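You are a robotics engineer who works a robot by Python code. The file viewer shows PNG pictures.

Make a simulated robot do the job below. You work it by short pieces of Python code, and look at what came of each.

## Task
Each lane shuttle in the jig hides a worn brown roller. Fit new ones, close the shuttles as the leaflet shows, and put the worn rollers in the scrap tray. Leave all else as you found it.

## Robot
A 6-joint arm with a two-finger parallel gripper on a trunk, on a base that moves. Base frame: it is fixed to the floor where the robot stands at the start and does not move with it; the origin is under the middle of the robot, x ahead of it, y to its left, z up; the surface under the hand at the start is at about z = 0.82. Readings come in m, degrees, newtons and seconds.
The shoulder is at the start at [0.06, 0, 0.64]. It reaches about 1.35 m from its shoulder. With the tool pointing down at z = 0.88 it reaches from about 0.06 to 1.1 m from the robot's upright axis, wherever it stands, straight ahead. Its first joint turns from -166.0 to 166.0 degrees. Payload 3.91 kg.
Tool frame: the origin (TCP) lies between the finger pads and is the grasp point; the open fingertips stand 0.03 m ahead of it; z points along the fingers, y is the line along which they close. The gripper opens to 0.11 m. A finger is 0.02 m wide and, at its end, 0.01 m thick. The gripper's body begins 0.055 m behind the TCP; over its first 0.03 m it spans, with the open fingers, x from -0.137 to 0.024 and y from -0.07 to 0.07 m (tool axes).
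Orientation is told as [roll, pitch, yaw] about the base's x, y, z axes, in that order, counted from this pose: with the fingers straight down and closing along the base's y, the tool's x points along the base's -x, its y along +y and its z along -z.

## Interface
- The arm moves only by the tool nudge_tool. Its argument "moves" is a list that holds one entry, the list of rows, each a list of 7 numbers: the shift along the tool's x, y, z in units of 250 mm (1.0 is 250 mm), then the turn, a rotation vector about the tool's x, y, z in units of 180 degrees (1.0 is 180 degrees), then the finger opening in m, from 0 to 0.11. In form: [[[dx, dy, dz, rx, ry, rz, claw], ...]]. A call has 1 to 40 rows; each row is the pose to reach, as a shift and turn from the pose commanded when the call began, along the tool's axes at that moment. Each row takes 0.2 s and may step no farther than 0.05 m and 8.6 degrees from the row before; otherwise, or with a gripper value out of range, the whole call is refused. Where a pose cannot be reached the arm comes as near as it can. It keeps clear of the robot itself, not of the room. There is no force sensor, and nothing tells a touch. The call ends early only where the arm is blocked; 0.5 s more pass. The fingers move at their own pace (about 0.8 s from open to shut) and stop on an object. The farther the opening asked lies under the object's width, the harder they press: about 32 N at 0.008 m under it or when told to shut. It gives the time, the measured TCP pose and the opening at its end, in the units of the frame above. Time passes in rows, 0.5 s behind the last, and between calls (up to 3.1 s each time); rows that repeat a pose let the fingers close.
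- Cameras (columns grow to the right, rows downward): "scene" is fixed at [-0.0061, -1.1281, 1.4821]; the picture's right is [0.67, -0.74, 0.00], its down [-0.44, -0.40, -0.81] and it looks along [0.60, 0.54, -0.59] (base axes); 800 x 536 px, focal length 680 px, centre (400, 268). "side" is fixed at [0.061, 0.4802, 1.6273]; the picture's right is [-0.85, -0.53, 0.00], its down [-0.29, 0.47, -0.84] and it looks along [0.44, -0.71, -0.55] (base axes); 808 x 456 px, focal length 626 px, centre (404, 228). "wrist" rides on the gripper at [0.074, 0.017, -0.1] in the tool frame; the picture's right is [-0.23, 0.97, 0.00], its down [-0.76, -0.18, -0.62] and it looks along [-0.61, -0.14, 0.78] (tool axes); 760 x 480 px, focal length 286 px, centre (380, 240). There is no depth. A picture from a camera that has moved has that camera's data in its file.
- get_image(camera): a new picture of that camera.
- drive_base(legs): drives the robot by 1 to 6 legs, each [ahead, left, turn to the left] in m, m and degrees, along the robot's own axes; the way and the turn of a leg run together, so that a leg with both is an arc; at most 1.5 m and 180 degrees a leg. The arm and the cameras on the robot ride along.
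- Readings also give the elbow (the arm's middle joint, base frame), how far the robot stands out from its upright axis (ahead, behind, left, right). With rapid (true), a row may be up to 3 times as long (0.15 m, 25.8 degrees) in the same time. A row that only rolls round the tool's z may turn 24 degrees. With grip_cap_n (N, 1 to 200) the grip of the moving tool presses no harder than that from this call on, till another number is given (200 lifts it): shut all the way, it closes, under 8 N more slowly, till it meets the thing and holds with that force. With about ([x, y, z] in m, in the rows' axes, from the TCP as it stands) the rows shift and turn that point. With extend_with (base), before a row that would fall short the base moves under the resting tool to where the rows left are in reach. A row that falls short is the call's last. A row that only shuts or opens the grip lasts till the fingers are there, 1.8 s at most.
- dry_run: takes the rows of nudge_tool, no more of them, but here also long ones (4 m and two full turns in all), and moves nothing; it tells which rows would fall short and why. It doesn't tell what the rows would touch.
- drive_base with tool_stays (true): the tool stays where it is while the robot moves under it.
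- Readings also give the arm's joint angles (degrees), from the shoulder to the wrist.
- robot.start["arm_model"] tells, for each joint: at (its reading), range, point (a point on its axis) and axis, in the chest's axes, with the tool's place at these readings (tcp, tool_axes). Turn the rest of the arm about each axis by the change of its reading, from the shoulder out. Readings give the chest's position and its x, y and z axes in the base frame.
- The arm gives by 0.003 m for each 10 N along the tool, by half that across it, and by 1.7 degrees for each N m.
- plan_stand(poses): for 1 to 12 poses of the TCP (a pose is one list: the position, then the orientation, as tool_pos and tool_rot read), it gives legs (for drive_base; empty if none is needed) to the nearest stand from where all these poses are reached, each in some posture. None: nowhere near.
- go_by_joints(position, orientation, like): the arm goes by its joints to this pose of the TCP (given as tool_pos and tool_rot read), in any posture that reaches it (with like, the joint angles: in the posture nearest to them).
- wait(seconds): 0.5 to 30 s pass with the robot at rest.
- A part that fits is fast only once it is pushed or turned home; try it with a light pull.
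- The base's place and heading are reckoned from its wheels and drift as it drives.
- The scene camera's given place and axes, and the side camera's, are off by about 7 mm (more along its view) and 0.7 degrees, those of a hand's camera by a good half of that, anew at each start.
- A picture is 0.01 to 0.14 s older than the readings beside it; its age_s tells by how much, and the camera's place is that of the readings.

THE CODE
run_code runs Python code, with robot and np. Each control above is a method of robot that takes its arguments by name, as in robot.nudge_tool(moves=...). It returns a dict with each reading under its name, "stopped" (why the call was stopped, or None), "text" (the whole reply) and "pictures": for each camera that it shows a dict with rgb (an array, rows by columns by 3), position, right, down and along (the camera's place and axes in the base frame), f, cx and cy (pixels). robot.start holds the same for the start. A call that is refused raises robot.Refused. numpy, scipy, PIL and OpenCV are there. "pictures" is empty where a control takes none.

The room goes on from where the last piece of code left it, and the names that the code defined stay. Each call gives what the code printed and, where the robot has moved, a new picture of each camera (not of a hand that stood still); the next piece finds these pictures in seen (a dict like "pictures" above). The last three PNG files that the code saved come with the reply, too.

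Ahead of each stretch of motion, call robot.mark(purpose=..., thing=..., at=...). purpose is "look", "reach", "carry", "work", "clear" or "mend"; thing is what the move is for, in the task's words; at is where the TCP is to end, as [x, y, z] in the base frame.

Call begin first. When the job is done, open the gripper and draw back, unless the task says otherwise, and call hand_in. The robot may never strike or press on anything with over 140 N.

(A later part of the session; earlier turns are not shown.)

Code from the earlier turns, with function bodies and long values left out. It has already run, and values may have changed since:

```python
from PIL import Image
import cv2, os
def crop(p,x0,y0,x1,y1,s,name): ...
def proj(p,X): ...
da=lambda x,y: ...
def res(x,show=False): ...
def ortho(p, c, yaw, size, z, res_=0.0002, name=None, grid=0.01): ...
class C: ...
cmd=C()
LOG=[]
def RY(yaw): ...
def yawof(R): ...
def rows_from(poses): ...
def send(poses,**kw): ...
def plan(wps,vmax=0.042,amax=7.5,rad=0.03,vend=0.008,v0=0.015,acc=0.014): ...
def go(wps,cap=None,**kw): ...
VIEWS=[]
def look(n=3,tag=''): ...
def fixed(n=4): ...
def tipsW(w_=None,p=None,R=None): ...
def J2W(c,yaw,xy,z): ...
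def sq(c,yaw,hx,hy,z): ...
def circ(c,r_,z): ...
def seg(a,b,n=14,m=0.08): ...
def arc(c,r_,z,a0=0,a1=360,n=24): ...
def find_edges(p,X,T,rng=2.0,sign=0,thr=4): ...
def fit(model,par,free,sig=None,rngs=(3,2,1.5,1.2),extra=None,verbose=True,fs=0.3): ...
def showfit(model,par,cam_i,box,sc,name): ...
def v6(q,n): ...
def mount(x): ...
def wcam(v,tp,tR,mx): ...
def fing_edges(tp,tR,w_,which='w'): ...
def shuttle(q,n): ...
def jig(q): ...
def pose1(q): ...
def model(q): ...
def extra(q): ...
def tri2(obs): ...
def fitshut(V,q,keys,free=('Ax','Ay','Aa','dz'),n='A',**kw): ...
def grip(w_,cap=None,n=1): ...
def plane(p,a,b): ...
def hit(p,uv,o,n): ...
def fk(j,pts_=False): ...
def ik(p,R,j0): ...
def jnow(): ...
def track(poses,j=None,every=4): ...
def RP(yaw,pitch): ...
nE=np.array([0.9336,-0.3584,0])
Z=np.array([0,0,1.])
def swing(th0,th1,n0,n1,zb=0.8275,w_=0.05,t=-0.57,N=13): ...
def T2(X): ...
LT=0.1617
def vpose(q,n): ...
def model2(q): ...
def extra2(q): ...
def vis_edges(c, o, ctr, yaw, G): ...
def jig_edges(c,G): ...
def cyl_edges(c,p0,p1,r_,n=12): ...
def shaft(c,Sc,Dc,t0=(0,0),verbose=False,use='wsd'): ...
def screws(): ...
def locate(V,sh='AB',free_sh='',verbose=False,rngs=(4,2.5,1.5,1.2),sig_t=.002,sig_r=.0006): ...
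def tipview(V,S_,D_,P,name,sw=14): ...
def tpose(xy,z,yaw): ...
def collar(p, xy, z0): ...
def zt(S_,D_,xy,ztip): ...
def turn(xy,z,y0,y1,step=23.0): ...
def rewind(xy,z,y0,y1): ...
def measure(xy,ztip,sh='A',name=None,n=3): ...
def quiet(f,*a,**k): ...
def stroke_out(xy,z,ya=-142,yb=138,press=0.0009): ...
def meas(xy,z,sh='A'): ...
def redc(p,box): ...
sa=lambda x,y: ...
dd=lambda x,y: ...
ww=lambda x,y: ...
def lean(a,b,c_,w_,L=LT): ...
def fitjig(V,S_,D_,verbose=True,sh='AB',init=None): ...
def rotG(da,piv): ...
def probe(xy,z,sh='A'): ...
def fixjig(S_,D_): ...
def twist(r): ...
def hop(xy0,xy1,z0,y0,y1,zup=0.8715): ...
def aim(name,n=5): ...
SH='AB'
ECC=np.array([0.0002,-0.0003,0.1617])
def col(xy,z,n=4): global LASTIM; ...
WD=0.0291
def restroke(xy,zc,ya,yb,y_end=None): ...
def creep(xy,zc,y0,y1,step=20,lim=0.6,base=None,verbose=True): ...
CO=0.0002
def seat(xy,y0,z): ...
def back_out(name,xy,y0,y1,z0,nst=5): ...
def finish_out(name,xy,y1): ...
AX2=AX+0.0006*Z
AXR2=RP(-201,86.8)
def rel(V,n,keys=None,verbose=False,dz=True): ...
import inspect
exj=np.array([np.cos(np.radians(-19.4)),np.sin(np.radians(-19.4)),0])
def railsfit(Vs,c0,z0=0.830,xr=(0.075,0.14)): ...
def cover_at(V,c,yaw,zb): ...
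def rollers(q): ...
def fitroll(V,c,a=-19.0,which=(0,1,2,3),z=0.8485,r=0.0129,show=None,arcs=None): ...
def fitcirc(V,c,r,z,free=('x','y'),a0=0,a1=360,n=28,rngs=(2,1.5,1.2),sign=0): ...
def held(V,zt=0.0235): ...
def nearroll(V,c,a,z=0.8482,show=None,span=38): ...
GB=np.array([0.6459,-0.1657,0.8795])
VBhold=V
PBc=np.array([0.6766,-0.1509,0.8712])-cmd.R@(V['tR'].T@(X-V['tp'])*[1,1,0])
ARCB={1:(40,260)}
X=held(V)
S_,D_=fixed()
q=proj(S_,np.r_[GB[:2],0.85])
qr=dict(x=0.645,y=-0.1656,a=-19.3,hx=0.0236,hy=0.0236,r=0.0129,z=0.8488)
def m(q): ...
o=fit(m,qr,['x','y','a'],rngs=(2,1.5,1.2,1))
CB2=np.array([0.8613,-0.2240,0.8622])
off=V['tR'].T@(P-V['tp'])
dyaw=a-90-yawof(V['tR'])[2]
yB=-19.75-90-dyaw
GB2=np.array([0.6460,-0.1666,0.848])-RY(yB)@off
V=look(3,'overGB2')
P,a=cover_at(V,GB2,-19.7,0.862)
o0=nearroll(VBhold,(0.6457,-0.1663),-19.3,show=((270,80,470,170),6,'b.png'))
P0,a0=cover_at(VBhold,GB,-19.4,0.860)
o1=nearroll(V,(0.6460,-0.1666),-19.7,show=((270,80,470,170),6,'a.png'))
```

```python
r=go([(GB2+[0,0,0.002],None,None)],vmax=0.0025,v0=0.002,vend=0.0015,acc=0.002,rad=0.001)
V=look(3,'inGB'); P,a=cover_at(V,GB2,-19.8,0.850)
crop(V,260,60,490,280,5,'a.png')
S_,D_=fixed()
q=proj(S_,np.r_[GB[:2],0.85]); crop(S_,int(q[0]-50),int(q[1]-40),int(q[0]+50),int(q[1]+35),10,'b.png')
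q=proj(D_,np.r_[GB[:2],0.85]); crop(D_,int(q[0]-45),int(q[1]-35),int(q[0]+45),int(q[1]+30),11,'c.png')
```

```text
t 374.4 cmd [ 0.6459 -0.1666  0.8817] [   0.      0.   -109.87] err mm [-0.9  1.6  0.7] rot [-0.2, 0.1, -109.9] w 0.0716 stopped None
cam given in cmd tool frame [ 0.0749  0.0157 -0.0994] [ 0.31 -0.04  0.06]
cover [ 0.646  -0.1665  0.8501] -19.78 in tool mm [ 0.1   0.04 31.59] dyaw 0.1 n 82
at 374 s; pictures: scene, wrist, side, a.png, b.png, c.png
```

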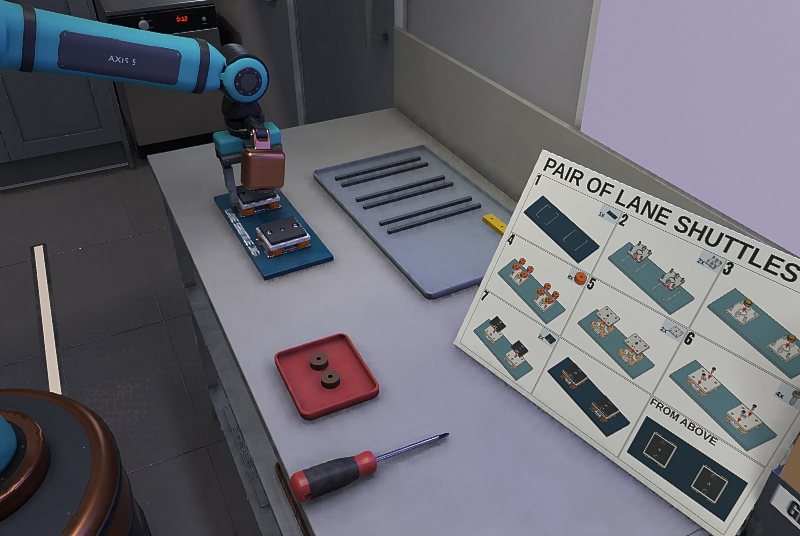

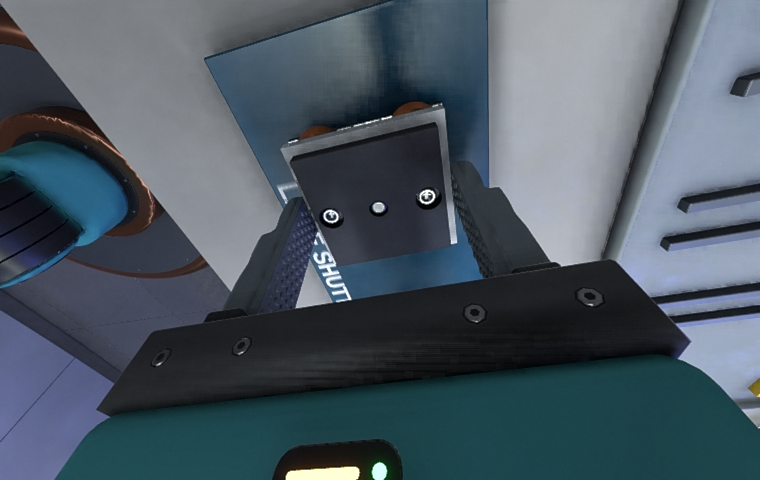

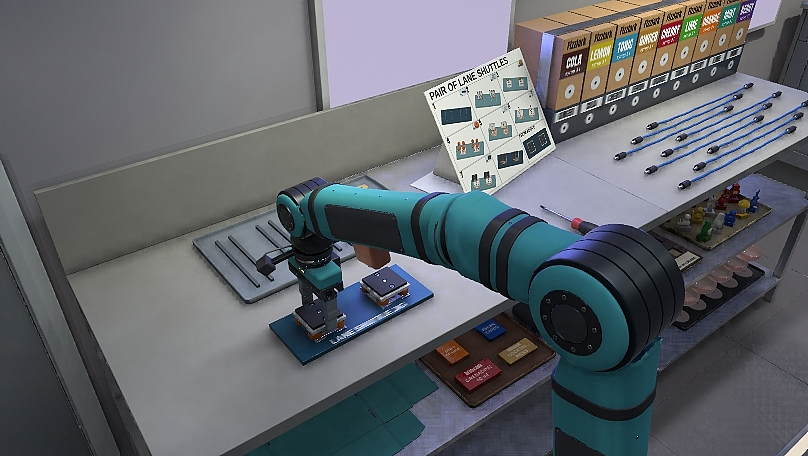

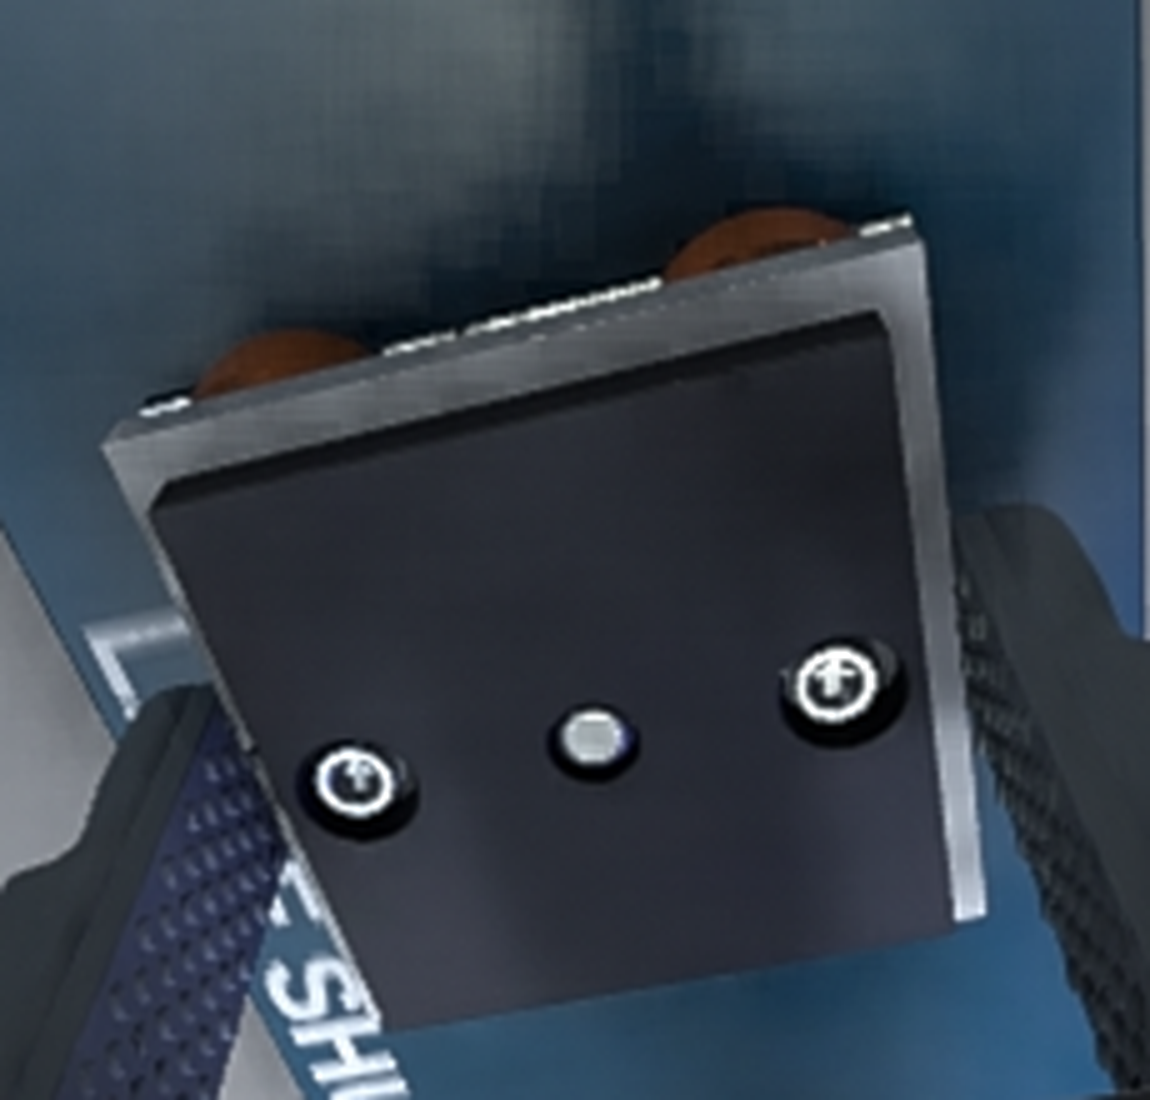

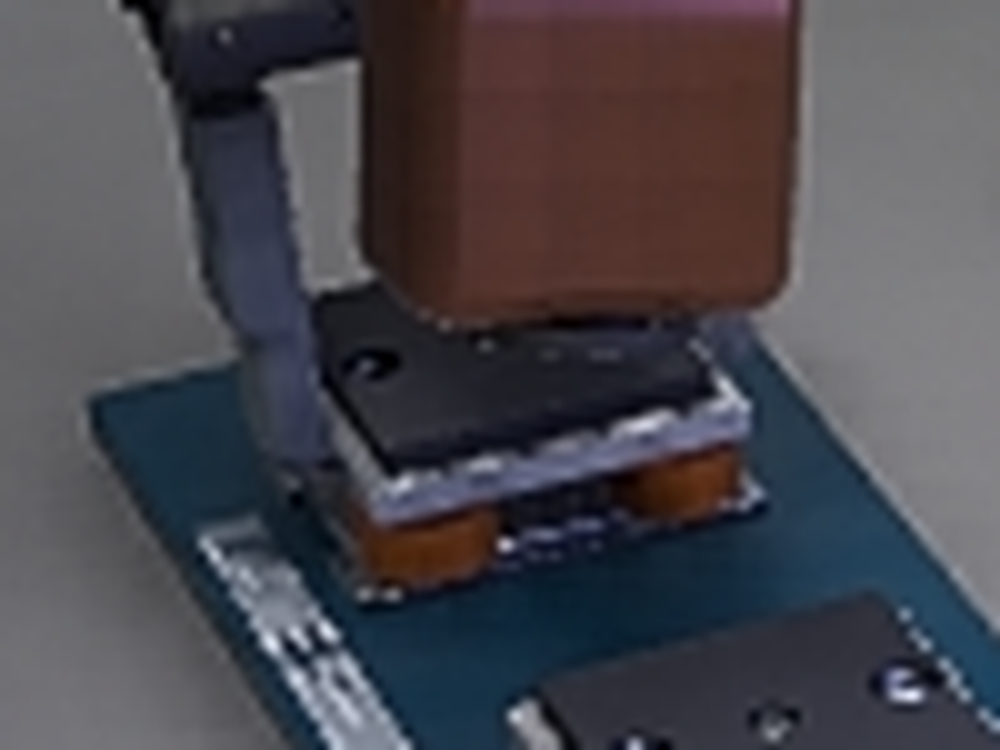

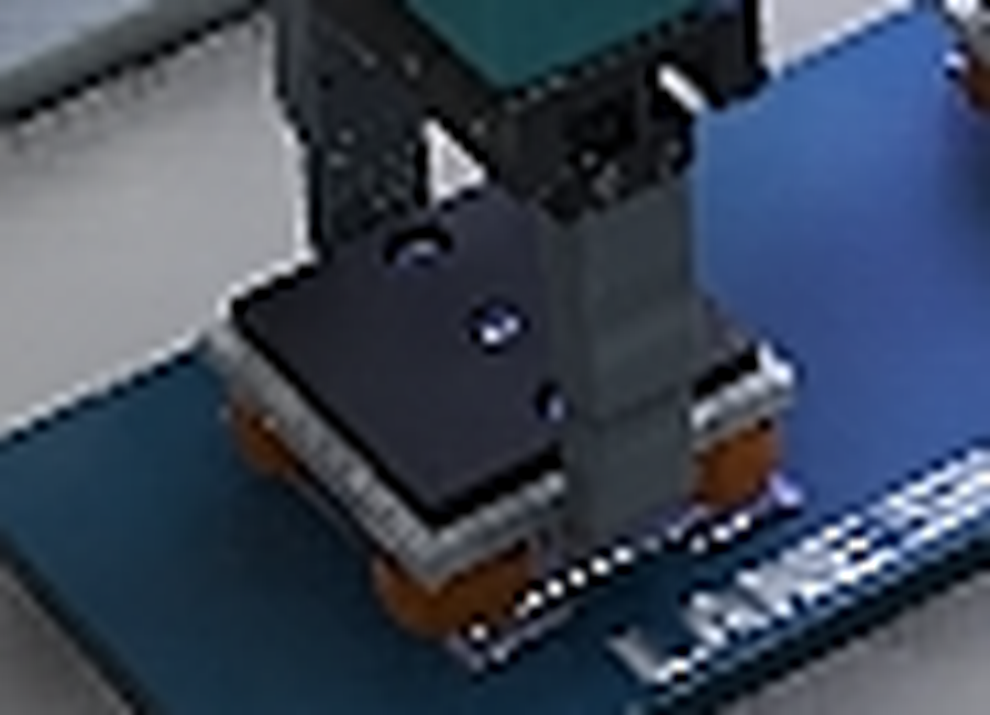

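```python
r=go([(GB2+[0,0,-0.0022],None,None)],vmax=0.002,v0=0.002,vend=0.0015,acc=0.002)
robot.mark(purpose='clear',thing='top plate with pad, seated on the left shuttle',at=(GB2+[0,0,0.025]).tolist())
r=send([(GB2+[0,0,-0.0005],cmd.R.copy(),0.080),(GB2+[0,0,0.002],cmd.R.copy(),0.087)])
V=look(3,'relGB'); P,a=cover_at(V,GB2,-19.8,0.8485)
crop(V,260,60,490,280,5,'a.png')
for L in LOG:
    if (L['p'][1]<-0.62 or 270<L['r']['clock']<291) : print(L['r']['clock'],L['p'].round(4),yawof(L['R']).round(1),round(L['w'],3),L['r']['width'],np.round(L['r'].get('joints',[]),0) if 'joints' in L['r'] else '')
print([ (v.get('tag'),v['tp'].round(3)) for v in VIEWS if v['tp'][1]<-0.62])
print(list(LOG[-1]['r'].keys()))
```

```text
t 375.0 cmd [ 0.6459 -0.1666  0.8775] [   0.      0.   -109.87] err mm [0.2 1.1 3.5] rot [-0.3, 0.1, -109.9] w 0.0716 stopped None
t 375.9 cmd [ 0.6459 -0.1666  0.8817] [   0.      0.   -109.87] err mm [-1.5  0.4  1.8] rot [0.1, -0.1, -109.9] w 0.0865 stopped None
cam given in cmd tool frame [ 0.0735  0.0149 -0.0998] [-0.11 -0.43  0.17]
cover [ 0.6462 -0.1664  0.8482] -19.65 in tool mm [ 0.3   0.15 33.5 ] dyaw 0.22 n 82
28.1 [ 0.39  -0.954  0.905] [   0.     0.  -107.9] 0.06 0.0594 
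29.2 [ 0.3874 -0.9574  0.855 ] [   0.     0.  -109.3] 0.052 0.0517 
30.4 [ 0.3874 -0.9574  0.855 ] [   0.     0.  -109.3] 0.0 0.033 
34.0 [ 0.3101 -0.7296  0.867 ] [  0.   0. 159.] 0.0 0.0329 
35.0 [ 0.3101 -0.7296  0.8545] [  0.   0. 159.] 0.0 0.0329 
35.6 [ 0.3101 -0.7296  0.8545] [  0.   0. 159.] 0.05 0.0497 
38.8 [ 0.3064 -0.7282  0.8385] [ -0.  88. 159.] 0.05 0.0497 
39.5 [ 0.3064 -0.7282  0.8343] [ -0.   87.1 159. ] 0.044 0.0438 
40.0 [ 0.3064 -0.7282  0.8343] [ -0.   87.1 159. ] 0.0 0.0331 
270.7 [ 0.6234 -0.1566  1.0203] [ 0.   0.  14.9] 0.0 0.0291 
271.5 [ 0.6233 -0.1565  1.0203] [ 0.   0.  37.7] 0.0 0.0291 
272.3 [ 0.6231 -0.1566  1.0203] [ 0.   0.  60.6] 0.0 0.0291 
273.2 [ 0.623  -0.1567  1.0203] [ 0.   0.  83.4] 0.0 0.0291 
274.0 [ 0.623  -0.1568  1.0203] [  0.    0.  106.3] 0.0 0.0291 
274.9 [ 0.6229 -0.1569  1.0203] [  0.    0.  129.1] 0.0 0.0291 
275.8 [ 0.623  -0.1571  1.0203] [  0.   0. 152.] 0.0 0.0291 
283.5 [ 0.3066 -0.7264  0.8419] [ -0.   86.8 159. ] 0.0 0.0291 
284.5 [ 0.3066 -0.7264  0.8359] [ -0.   86.8 159. ] 0.0 0.0291 
285.0 [ 0.3066 -0.7264  0.8359] [ -0.   86.8 159. ] 0.052 0.0523 
289.6 [ 0.5944 -0.3053  0.9012] [   0.    0. -109.] 0.088 0.0874 
290.7 [ 0.5945 -0.3062  0.8802] [   0.     0.  -108.8] 0.084 0.0846 
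[('over driver', array([ 0.39 , -0.954,  0.905])), ('driver gripped from above', array([ 0.387, -0.957,  0.855])), ('driver over park', array([ 0.31 , -0.73 ,  0.867])), ('axial pregrip', array([ 0.306, -0.728,  0.839])), ('axial grip', array([ 0.306, -0.728,  0.834])), ('', array([ 0.307, -0.726,  0.842])), ('', array([ 0.307, -0.726,  0.836]))]
['stopped', 'text', 'clock', 'tool_pos', 'tool_rot', 'width', 'joint angles', 'elbow', "joints allow a turn about the tool's z of", 'robot x, y, heading', 'stands out', 'chest position', 'chest axes']
at 376 s; pictures: scene, wrist, side, a.png
```

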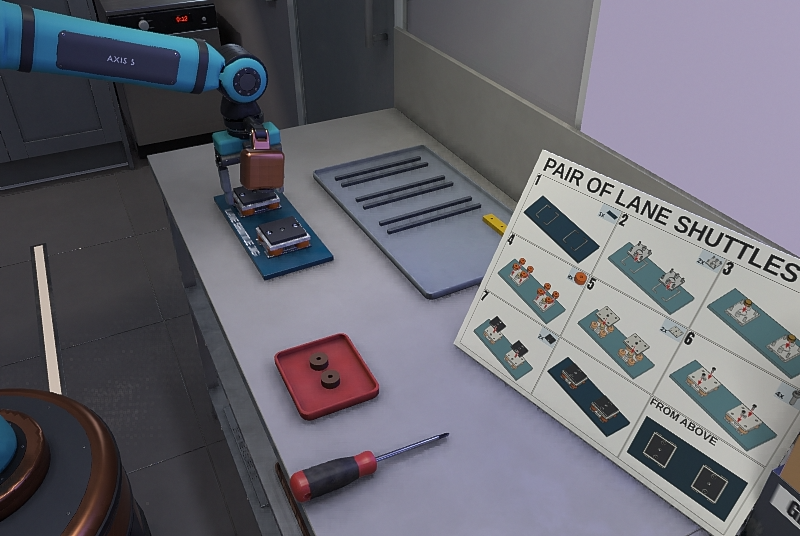

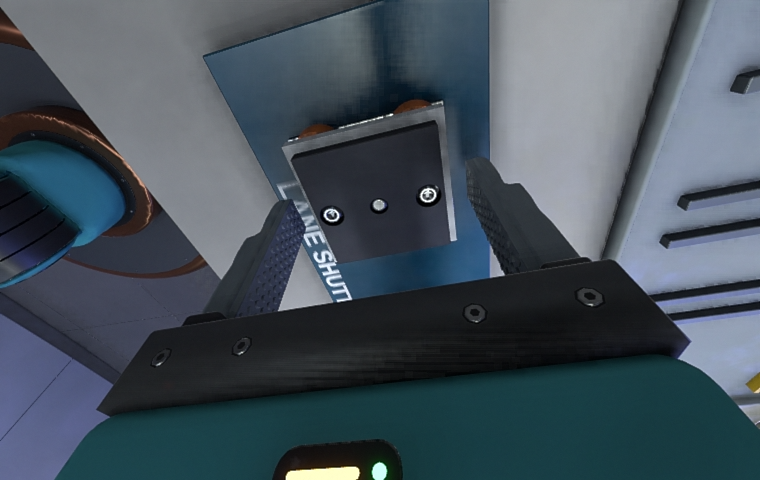

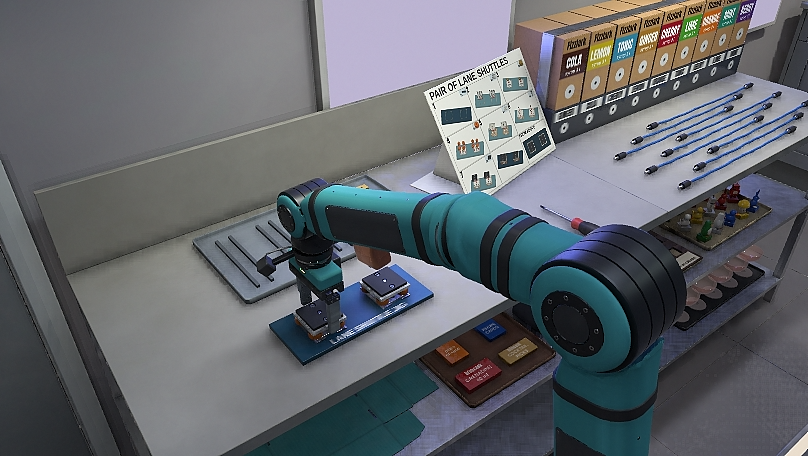

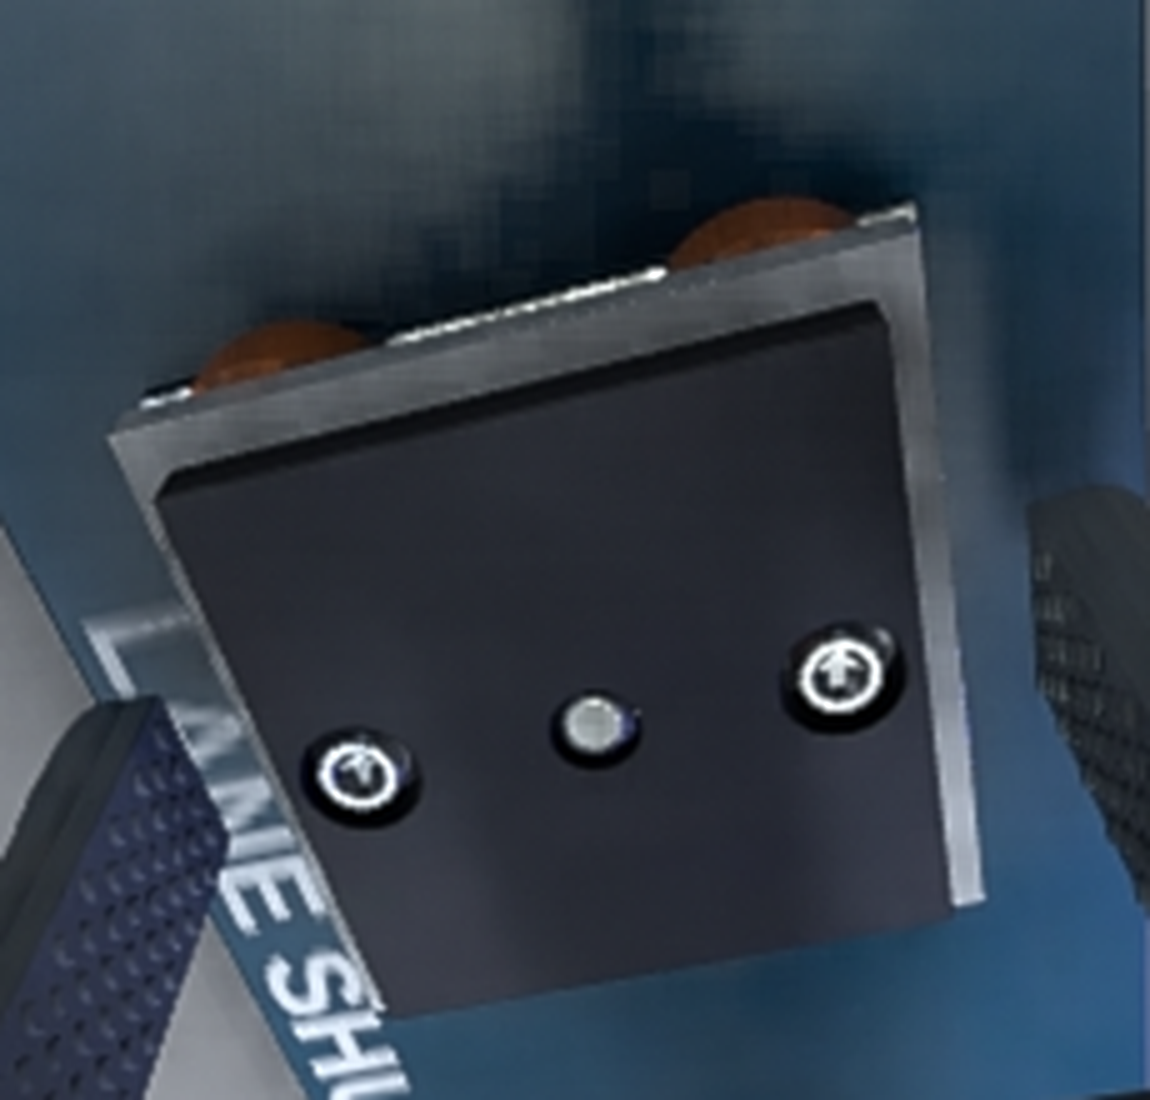

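```python
import linecache
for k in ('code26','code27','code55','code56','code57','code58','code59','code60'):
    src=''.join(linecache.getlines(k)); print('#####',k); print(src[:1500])
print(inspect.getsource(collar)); print(LT,ECC,WD,CO if 'CO' in globals() else None,SH)
psD=plan([(np.r_[GB2[:2],0.915],None,0.088,0.02),([0.55,-0.33,0.965],RP(-130,6),0.08),([0.35,-0.62,0.96],RP(-185,45),0.06),(AX2+0.05*Z-0.004*nE,RP(-201,80),0.054),(AX2+0.008*Z,AXR2,0.052,0.014)],rad=0.04,amax=8,v0=0.009,vend=0.006)
print(len(psD)); track(psD,every=3)
print(robot.dry_run(moves=[rows_from(psD)])['text'][:400])
```

```text
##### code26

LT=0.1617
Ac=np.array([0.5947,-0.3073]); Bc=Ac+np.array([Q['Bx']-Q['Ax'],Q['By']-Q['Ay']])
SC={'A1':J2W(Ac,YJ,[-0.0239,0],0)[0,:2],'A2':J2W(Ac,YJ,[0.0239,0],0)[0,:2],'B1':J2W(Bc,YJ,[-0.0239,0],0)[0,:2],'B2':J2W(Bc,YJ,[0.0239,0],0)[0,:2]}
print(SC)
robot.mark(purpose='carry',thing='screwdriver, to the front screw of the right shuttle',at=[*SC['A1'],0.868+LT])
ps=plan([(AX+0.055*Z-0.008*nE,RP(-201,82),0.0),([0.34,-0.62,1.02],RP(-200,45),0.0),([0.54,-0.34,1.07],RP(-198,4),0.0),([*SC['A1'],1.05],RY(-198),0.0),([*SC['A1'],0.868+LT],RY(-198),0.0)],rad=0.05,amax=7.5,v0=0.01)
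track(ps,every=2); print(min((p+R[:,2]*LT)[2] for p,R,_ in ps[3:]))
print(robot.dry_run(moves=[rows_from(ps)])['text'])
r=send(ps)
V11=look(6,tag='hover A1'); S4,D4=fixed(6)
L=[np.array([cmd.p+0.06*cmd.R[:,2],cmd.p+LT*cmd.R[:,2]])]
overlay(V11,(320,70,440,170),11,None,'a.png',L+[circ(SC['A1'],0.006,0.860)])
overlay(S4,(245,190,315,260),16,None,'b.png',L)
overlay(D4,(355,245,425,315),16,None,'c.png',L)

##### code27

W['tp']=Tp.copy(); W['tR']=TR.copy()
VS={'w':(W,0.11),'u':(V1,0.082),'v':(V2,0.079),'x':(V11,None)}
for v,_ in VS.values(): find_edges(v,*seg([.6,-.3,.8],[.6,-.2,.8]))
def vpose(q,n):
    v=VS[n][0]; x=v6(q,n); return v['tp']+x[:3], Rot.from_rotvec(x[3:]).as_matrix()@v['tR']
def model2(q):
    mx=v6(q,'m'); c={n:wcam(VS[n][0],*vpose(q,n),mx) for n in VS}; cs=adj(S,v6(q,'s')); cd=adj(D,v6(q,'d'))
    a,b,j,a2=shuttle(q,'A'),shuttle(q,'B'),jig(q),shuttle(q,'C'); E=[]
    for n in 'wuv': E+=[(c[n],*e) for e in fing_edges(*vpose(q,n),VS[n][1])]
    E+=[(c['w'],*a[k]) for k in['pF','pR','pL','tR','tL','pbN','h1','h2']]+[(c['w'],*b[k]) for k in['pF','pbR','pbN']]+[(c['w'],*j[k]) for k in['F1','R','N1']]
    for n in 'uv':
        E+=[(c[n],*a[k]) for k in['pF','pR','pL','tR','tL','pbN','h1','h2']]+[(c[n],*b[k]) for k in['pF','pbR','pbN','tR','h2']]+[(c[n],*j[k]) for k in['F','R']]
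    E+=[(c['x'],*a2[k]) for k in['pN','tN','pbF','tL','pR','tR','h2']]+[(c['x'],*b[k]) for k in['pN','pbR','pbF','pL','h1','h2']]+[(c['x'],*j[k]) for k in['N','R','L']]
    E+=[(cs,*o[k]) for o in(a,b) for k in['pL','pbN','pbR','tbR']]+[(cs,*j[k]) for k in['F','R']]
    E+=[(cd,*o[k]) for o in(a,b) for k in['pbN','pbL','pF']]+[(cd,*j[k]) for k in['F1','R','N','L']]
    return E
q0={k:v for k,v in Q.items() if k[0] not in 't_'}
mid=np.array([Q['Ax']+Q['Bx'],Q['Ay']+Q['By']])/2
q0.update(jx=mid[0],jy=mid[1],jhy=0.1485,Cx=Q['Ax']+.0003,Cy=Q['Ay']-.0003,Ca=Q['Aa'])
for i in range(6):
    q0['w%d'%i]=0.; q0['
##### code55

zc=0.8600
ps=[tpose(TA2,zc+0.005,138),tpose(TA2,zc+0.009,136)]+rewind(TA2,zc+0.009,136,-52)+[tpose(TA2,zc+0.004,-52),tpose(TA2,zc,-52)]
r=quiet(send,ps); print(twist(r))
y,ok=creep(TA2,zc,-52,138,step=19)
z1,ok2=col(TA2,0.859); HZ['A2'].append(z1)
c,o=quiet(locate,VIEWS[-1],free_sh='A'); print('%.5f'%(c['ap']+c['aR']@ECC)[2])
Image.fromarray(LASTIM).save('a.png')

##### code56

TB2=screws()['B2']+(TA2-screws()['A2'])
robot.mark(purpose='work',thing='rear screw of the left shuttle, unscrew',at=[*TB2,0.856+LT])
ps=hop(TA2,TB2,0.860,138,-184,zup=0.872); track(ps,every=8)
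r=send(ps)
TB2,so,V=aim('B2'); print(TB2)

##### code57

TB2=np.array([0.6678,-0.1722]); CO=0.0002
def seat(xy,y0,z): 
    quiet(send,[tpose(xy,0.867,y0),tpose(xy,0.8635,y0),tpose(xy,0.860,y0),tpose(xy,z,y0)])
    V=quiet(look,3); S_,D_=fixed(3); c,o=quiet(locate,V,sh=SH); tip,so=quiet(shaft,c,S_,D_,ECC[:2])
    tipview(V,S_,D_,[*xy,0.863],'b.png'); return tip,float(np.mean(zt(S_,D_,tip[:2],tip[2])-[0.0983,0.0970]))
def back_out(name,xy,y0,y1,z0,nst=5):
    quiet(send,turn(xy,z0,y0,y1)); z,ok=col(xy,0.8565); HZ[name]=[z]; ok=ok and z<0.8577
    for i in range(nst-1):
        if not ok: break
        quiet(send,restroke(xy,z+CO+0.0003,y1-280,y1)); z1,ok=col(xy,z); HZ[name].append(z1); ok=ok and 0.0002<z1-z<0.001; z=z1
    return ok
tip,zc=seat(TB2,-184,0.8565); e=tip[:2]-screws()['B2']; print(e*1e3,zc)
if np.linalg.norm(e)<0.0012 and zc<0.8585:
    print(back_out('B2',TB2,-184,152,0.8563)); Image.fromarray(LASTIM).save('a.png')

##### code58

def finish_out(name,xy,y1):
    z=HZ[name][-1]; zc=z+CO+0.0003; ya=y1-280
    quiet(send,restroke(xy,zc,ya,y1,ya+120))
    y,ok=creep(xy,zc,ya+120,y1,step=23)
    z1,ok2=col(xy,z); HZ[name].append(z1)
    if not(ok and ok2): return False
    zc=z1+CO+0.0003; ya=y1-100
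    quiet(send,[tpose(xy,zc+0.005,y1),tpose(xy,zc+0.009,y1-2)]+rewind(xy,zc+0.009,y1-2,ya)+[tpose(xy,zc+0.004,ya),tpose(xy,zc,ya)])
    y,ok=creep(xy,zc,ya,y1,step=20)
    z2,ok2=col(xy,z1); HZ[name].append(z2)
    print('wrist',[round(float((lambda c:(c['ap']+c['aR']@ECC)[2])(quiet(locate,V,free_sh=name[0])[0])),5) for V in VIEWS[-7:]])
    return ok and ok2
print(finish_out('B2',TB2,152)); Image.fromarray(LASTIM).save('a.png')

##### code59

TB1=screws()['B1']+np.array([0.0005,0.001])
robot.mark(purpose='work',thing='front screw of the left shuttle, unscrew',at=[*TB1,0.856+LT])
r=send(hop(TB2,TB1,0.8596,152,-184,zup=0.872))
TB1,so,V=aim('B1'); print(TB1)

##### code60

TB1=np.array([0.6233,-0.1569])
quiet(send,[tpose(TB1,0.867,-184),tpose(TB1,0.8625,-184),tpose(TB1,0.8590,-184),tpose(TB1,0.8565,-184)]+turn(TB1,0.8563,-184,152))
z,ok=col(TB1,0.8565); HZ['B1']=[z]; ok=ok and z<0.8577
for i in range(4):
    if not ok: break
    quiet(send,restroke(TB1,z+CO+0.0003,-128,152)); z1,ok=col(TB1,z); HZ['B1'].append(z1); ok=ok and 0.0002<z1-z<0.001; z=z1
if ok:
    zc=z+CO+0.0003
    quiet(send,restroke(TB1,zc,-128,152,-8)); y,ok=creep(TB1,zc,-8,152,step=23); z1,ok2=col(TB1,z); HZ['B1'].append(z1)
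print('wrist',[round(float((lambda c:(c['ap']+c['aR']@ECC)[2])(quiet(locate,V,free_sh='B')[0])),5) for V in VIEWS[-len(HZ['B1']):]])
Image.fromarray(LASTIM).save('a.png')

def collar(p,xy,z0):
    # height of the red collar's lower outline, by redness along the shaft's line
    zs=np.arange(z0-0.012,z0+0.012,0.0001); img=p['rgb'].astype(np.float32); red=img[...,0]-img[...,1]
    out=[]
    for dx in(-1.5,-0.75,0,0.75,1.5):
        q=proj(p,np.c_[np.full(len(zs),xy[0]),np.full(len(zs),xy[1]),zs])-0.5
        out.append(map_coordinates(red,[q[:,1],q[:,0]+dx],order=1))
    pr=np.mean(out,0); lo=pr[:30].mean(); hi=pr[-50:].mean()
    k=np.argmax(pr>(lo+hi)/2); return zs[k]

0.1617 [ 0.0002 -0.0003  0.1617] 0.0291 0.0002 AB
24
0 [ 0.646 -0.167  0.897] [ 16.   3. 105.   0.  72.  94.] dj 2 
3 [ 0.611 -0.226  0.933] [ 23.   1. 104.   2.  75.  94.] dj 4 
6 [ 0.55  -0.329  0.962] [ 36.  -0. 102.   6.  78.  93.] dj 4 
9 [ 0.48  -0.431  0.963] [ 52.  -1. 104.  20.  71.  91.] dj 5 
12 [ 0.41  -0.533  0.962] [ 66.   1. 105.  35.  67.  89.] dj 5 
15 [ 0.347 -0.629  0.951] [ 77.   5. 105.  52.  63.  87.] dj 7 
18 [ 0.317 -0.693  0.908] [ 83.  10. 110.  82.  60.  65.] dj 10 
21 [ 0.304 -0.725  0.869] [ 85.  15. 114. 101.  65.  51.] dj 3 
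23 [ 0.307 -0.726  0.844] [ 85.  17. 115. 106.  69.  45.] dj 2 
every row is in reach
at 376 s; pictures: scene, wrist, side
```

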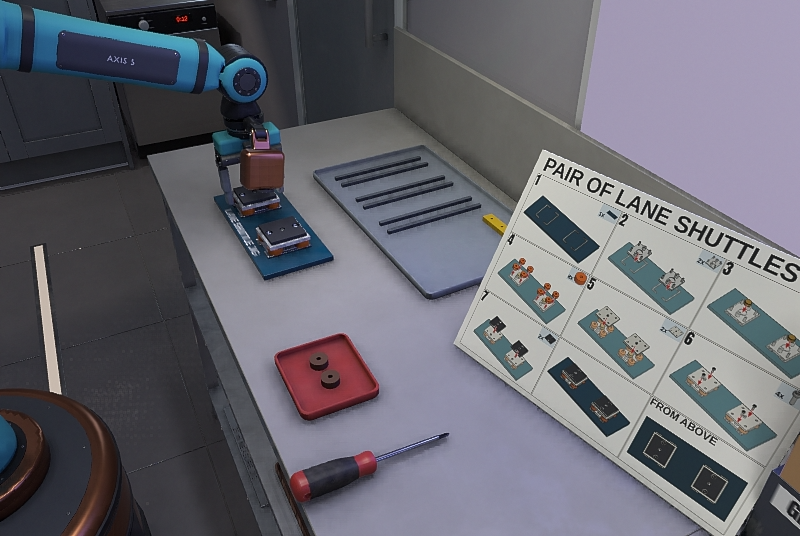

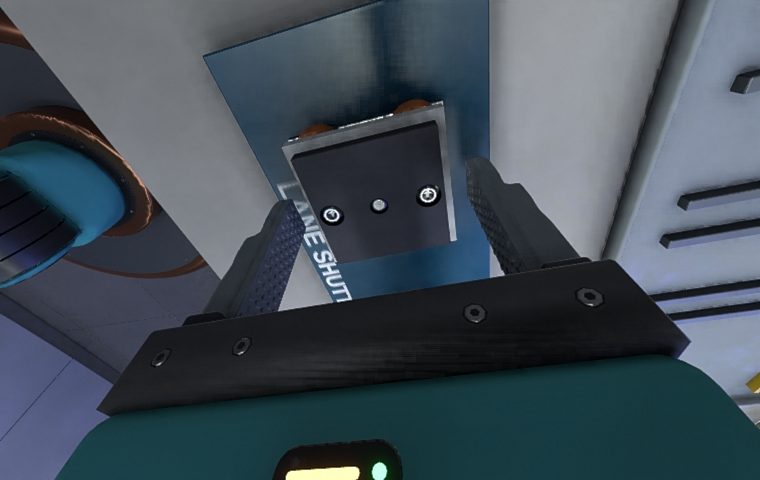

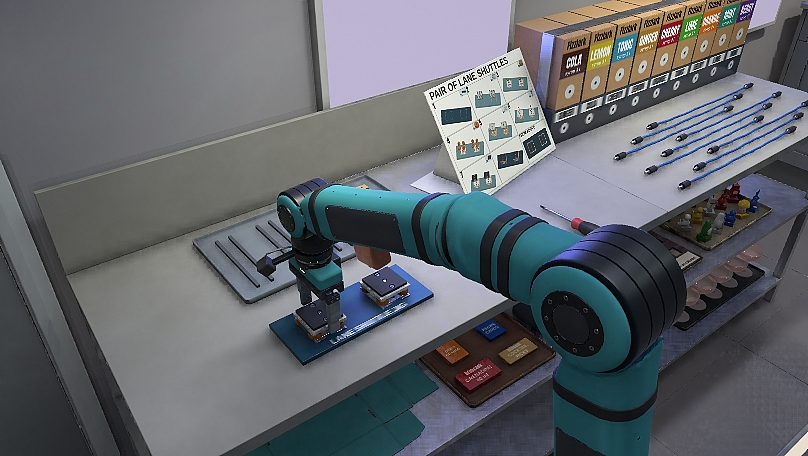

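```python
robot.mark(purpose='reach',thing='screwdriver, along its axis',at=list(AX2))
r=send(psD)
V=look(3,'pre driver 2'); S_,D_=fixed(3)
Vheld,Vrel=[v for v in VIEWS if v['tp'][1]<-0.62 and v.get('tag')==''][-2:]
ims=[np.array(Image.fromarray(v['rgb'][90:320,300:470]).resize((510,690),Image.LANCZOS)) for v in (Vheld,Vrel,V)]
Image.fromarray(np.hstack(ims)).save('a.png')
crop(S_,220,400,480,536,5.5,'b.png')
```

```text
t 381.2 cmd [ 0.3066 -0.7264  0.8439] [ -0.   86.8 159. ] err mm [-0.5 -0.  -0. ] rot [-0.6, 86.7, 158.5] w 0.0527 stopped None
cam given in cmd tool frame [ 0.0743  0.0181 -0.1011] [ 0.04 -0.22  0.01]
at 381 s; pictures: scene, wrist, side, a.png, b.png
```

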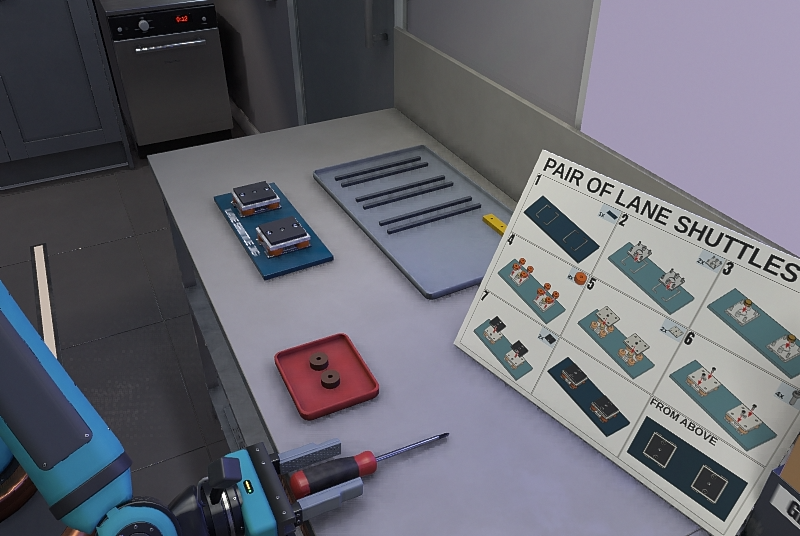

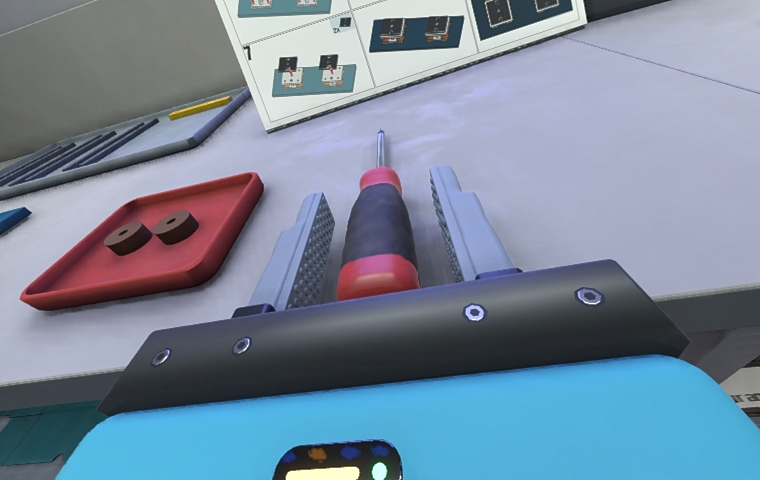

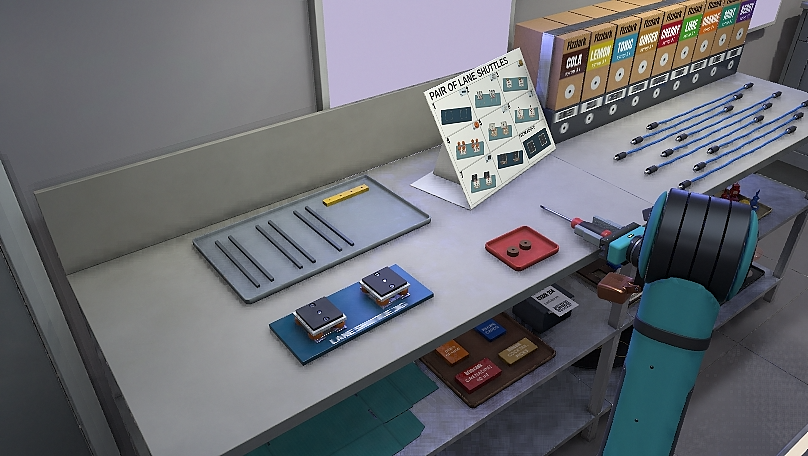

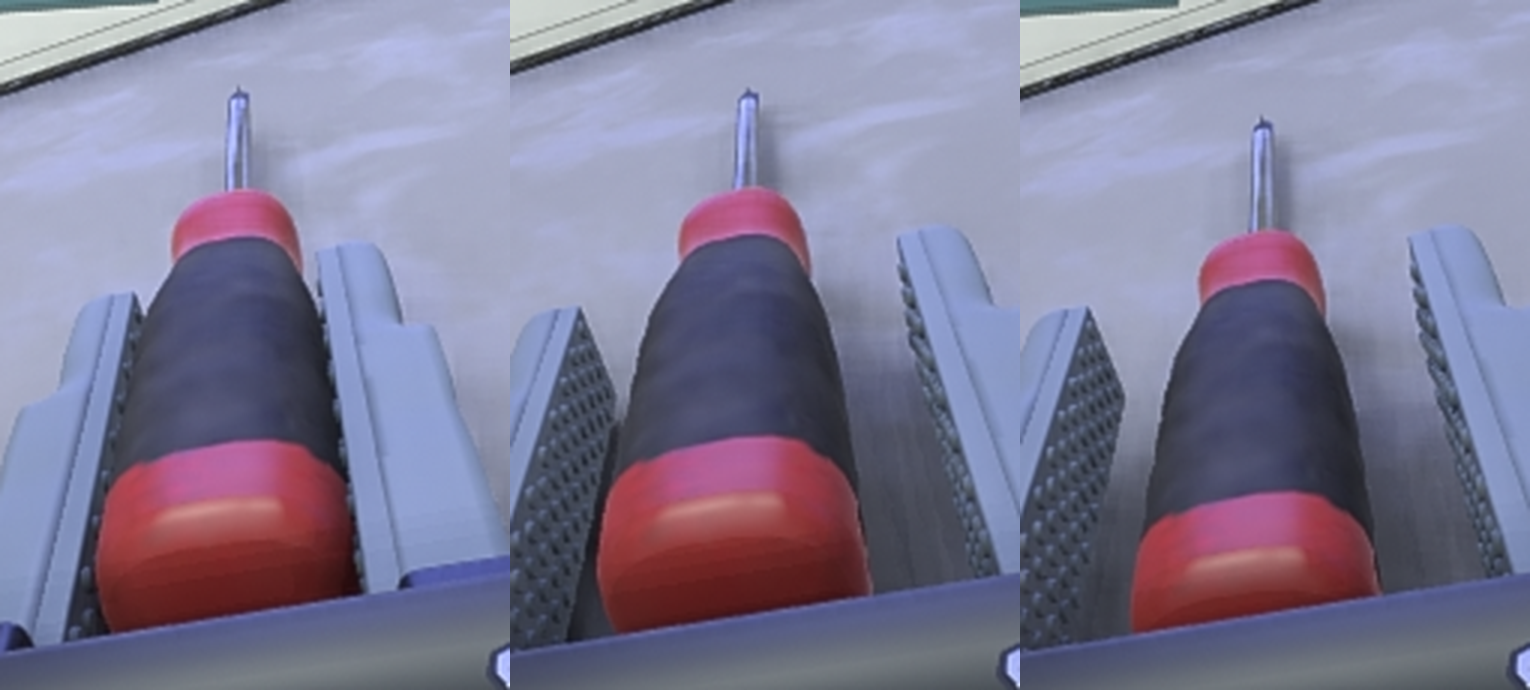

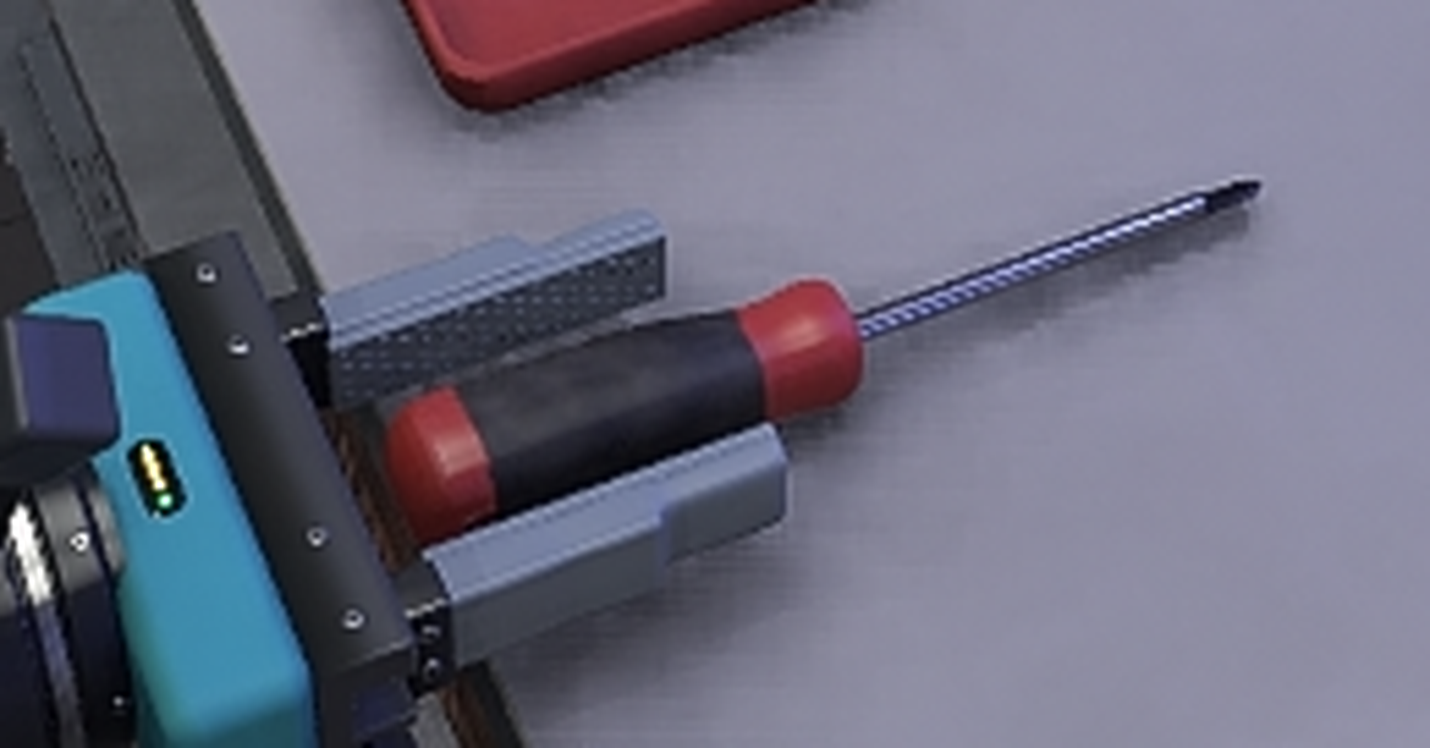

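```python
r=go([(AX2,AXR2,0.040,0.004)],v0=0.004,vend=0.002)
V=look(4,'pre driver 3')
def shift(a,b,box,rng=5):
    x0,y0,x1,y1=box; s=8
    f=lambda v,m:cv2.resize((v['rgb'][y0-m:y1+m,x0-m:x1+m].astype(np.float32)),None,fx=s,fy=s,interpolation=cv2.INTER_CUBIC)
    R_=cv2.matchTemplate(f(b,rng),f(a,0),cv2.TM_CCOEFF_NORMED); _,mx,_,loc=cv2.minMaxLoc(R_)
    return np.array(loc)/s-rng,round(mx,3)
for box in((373,114,387,130),(362,149,398,175),(350,228,405,262)):
    print(box,'vs held',shift(Vheld,V,box),'vs released',shift(Vrel,V,box))
ims=[np.array(Image.fromarray(v['rgb'][90:320,300:470]).resize((510,690),Image.LANCZOS)) for v in (Vheld,Vrel,V)]
Image.fromarray(np.hstack(ims)).save('a.png')
for z in(0.16,0.06,-0.02):
    P=cmd.p+cmd.R@np.array([0.0,0,z]); print(z,'px per mm x',(proj(V,P+cmd.R[:,0]*1e-3)-proj(V,P)).round(2),'z',(proj(V,P+cmd.R[:,2]*1e-3)-proj(V,P)).round(2))
```

```text
t 382.2 cmd [ 0.3066 -0.7264  0.8359] [ -0.   86.8 159. ] err mm [-0.6  1.5  0.2] rot [-1.2, 86.5, 157.8] w 0.0404 stopped None
cam given in cmd tool frame [ 0.0732  0.0182 -0.1002] [ 0.09 -0.32  0.02]
(373, 114, 387, 130) vs held (array([0.  , 0.25]), 0.924) vs released (array([0.  , 0.25]), 0.977)
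(362, 149, 398, 175) vs held (array([-0.5 ,  0.75]), 0.974) vs released (array([0.375, 1.25 ]), 0.991)
(350, 228, 405, 262) vs held (array([-1.375,  1.25 ]), 0.998) vs released (array([1.   , 2.625]), 0.999)
0.16 px per mm x [-0.27 -1.18] z [ 0.   -0.34]
0.06 px per mm x [-0.4  -1.55] z [ 0.01 -0.73]
-0.02 px per mm x [-0.65 -1.94] z [ 0.02 -1.86]
at 382 s; pictures: scene, wrist, side, a.png
```

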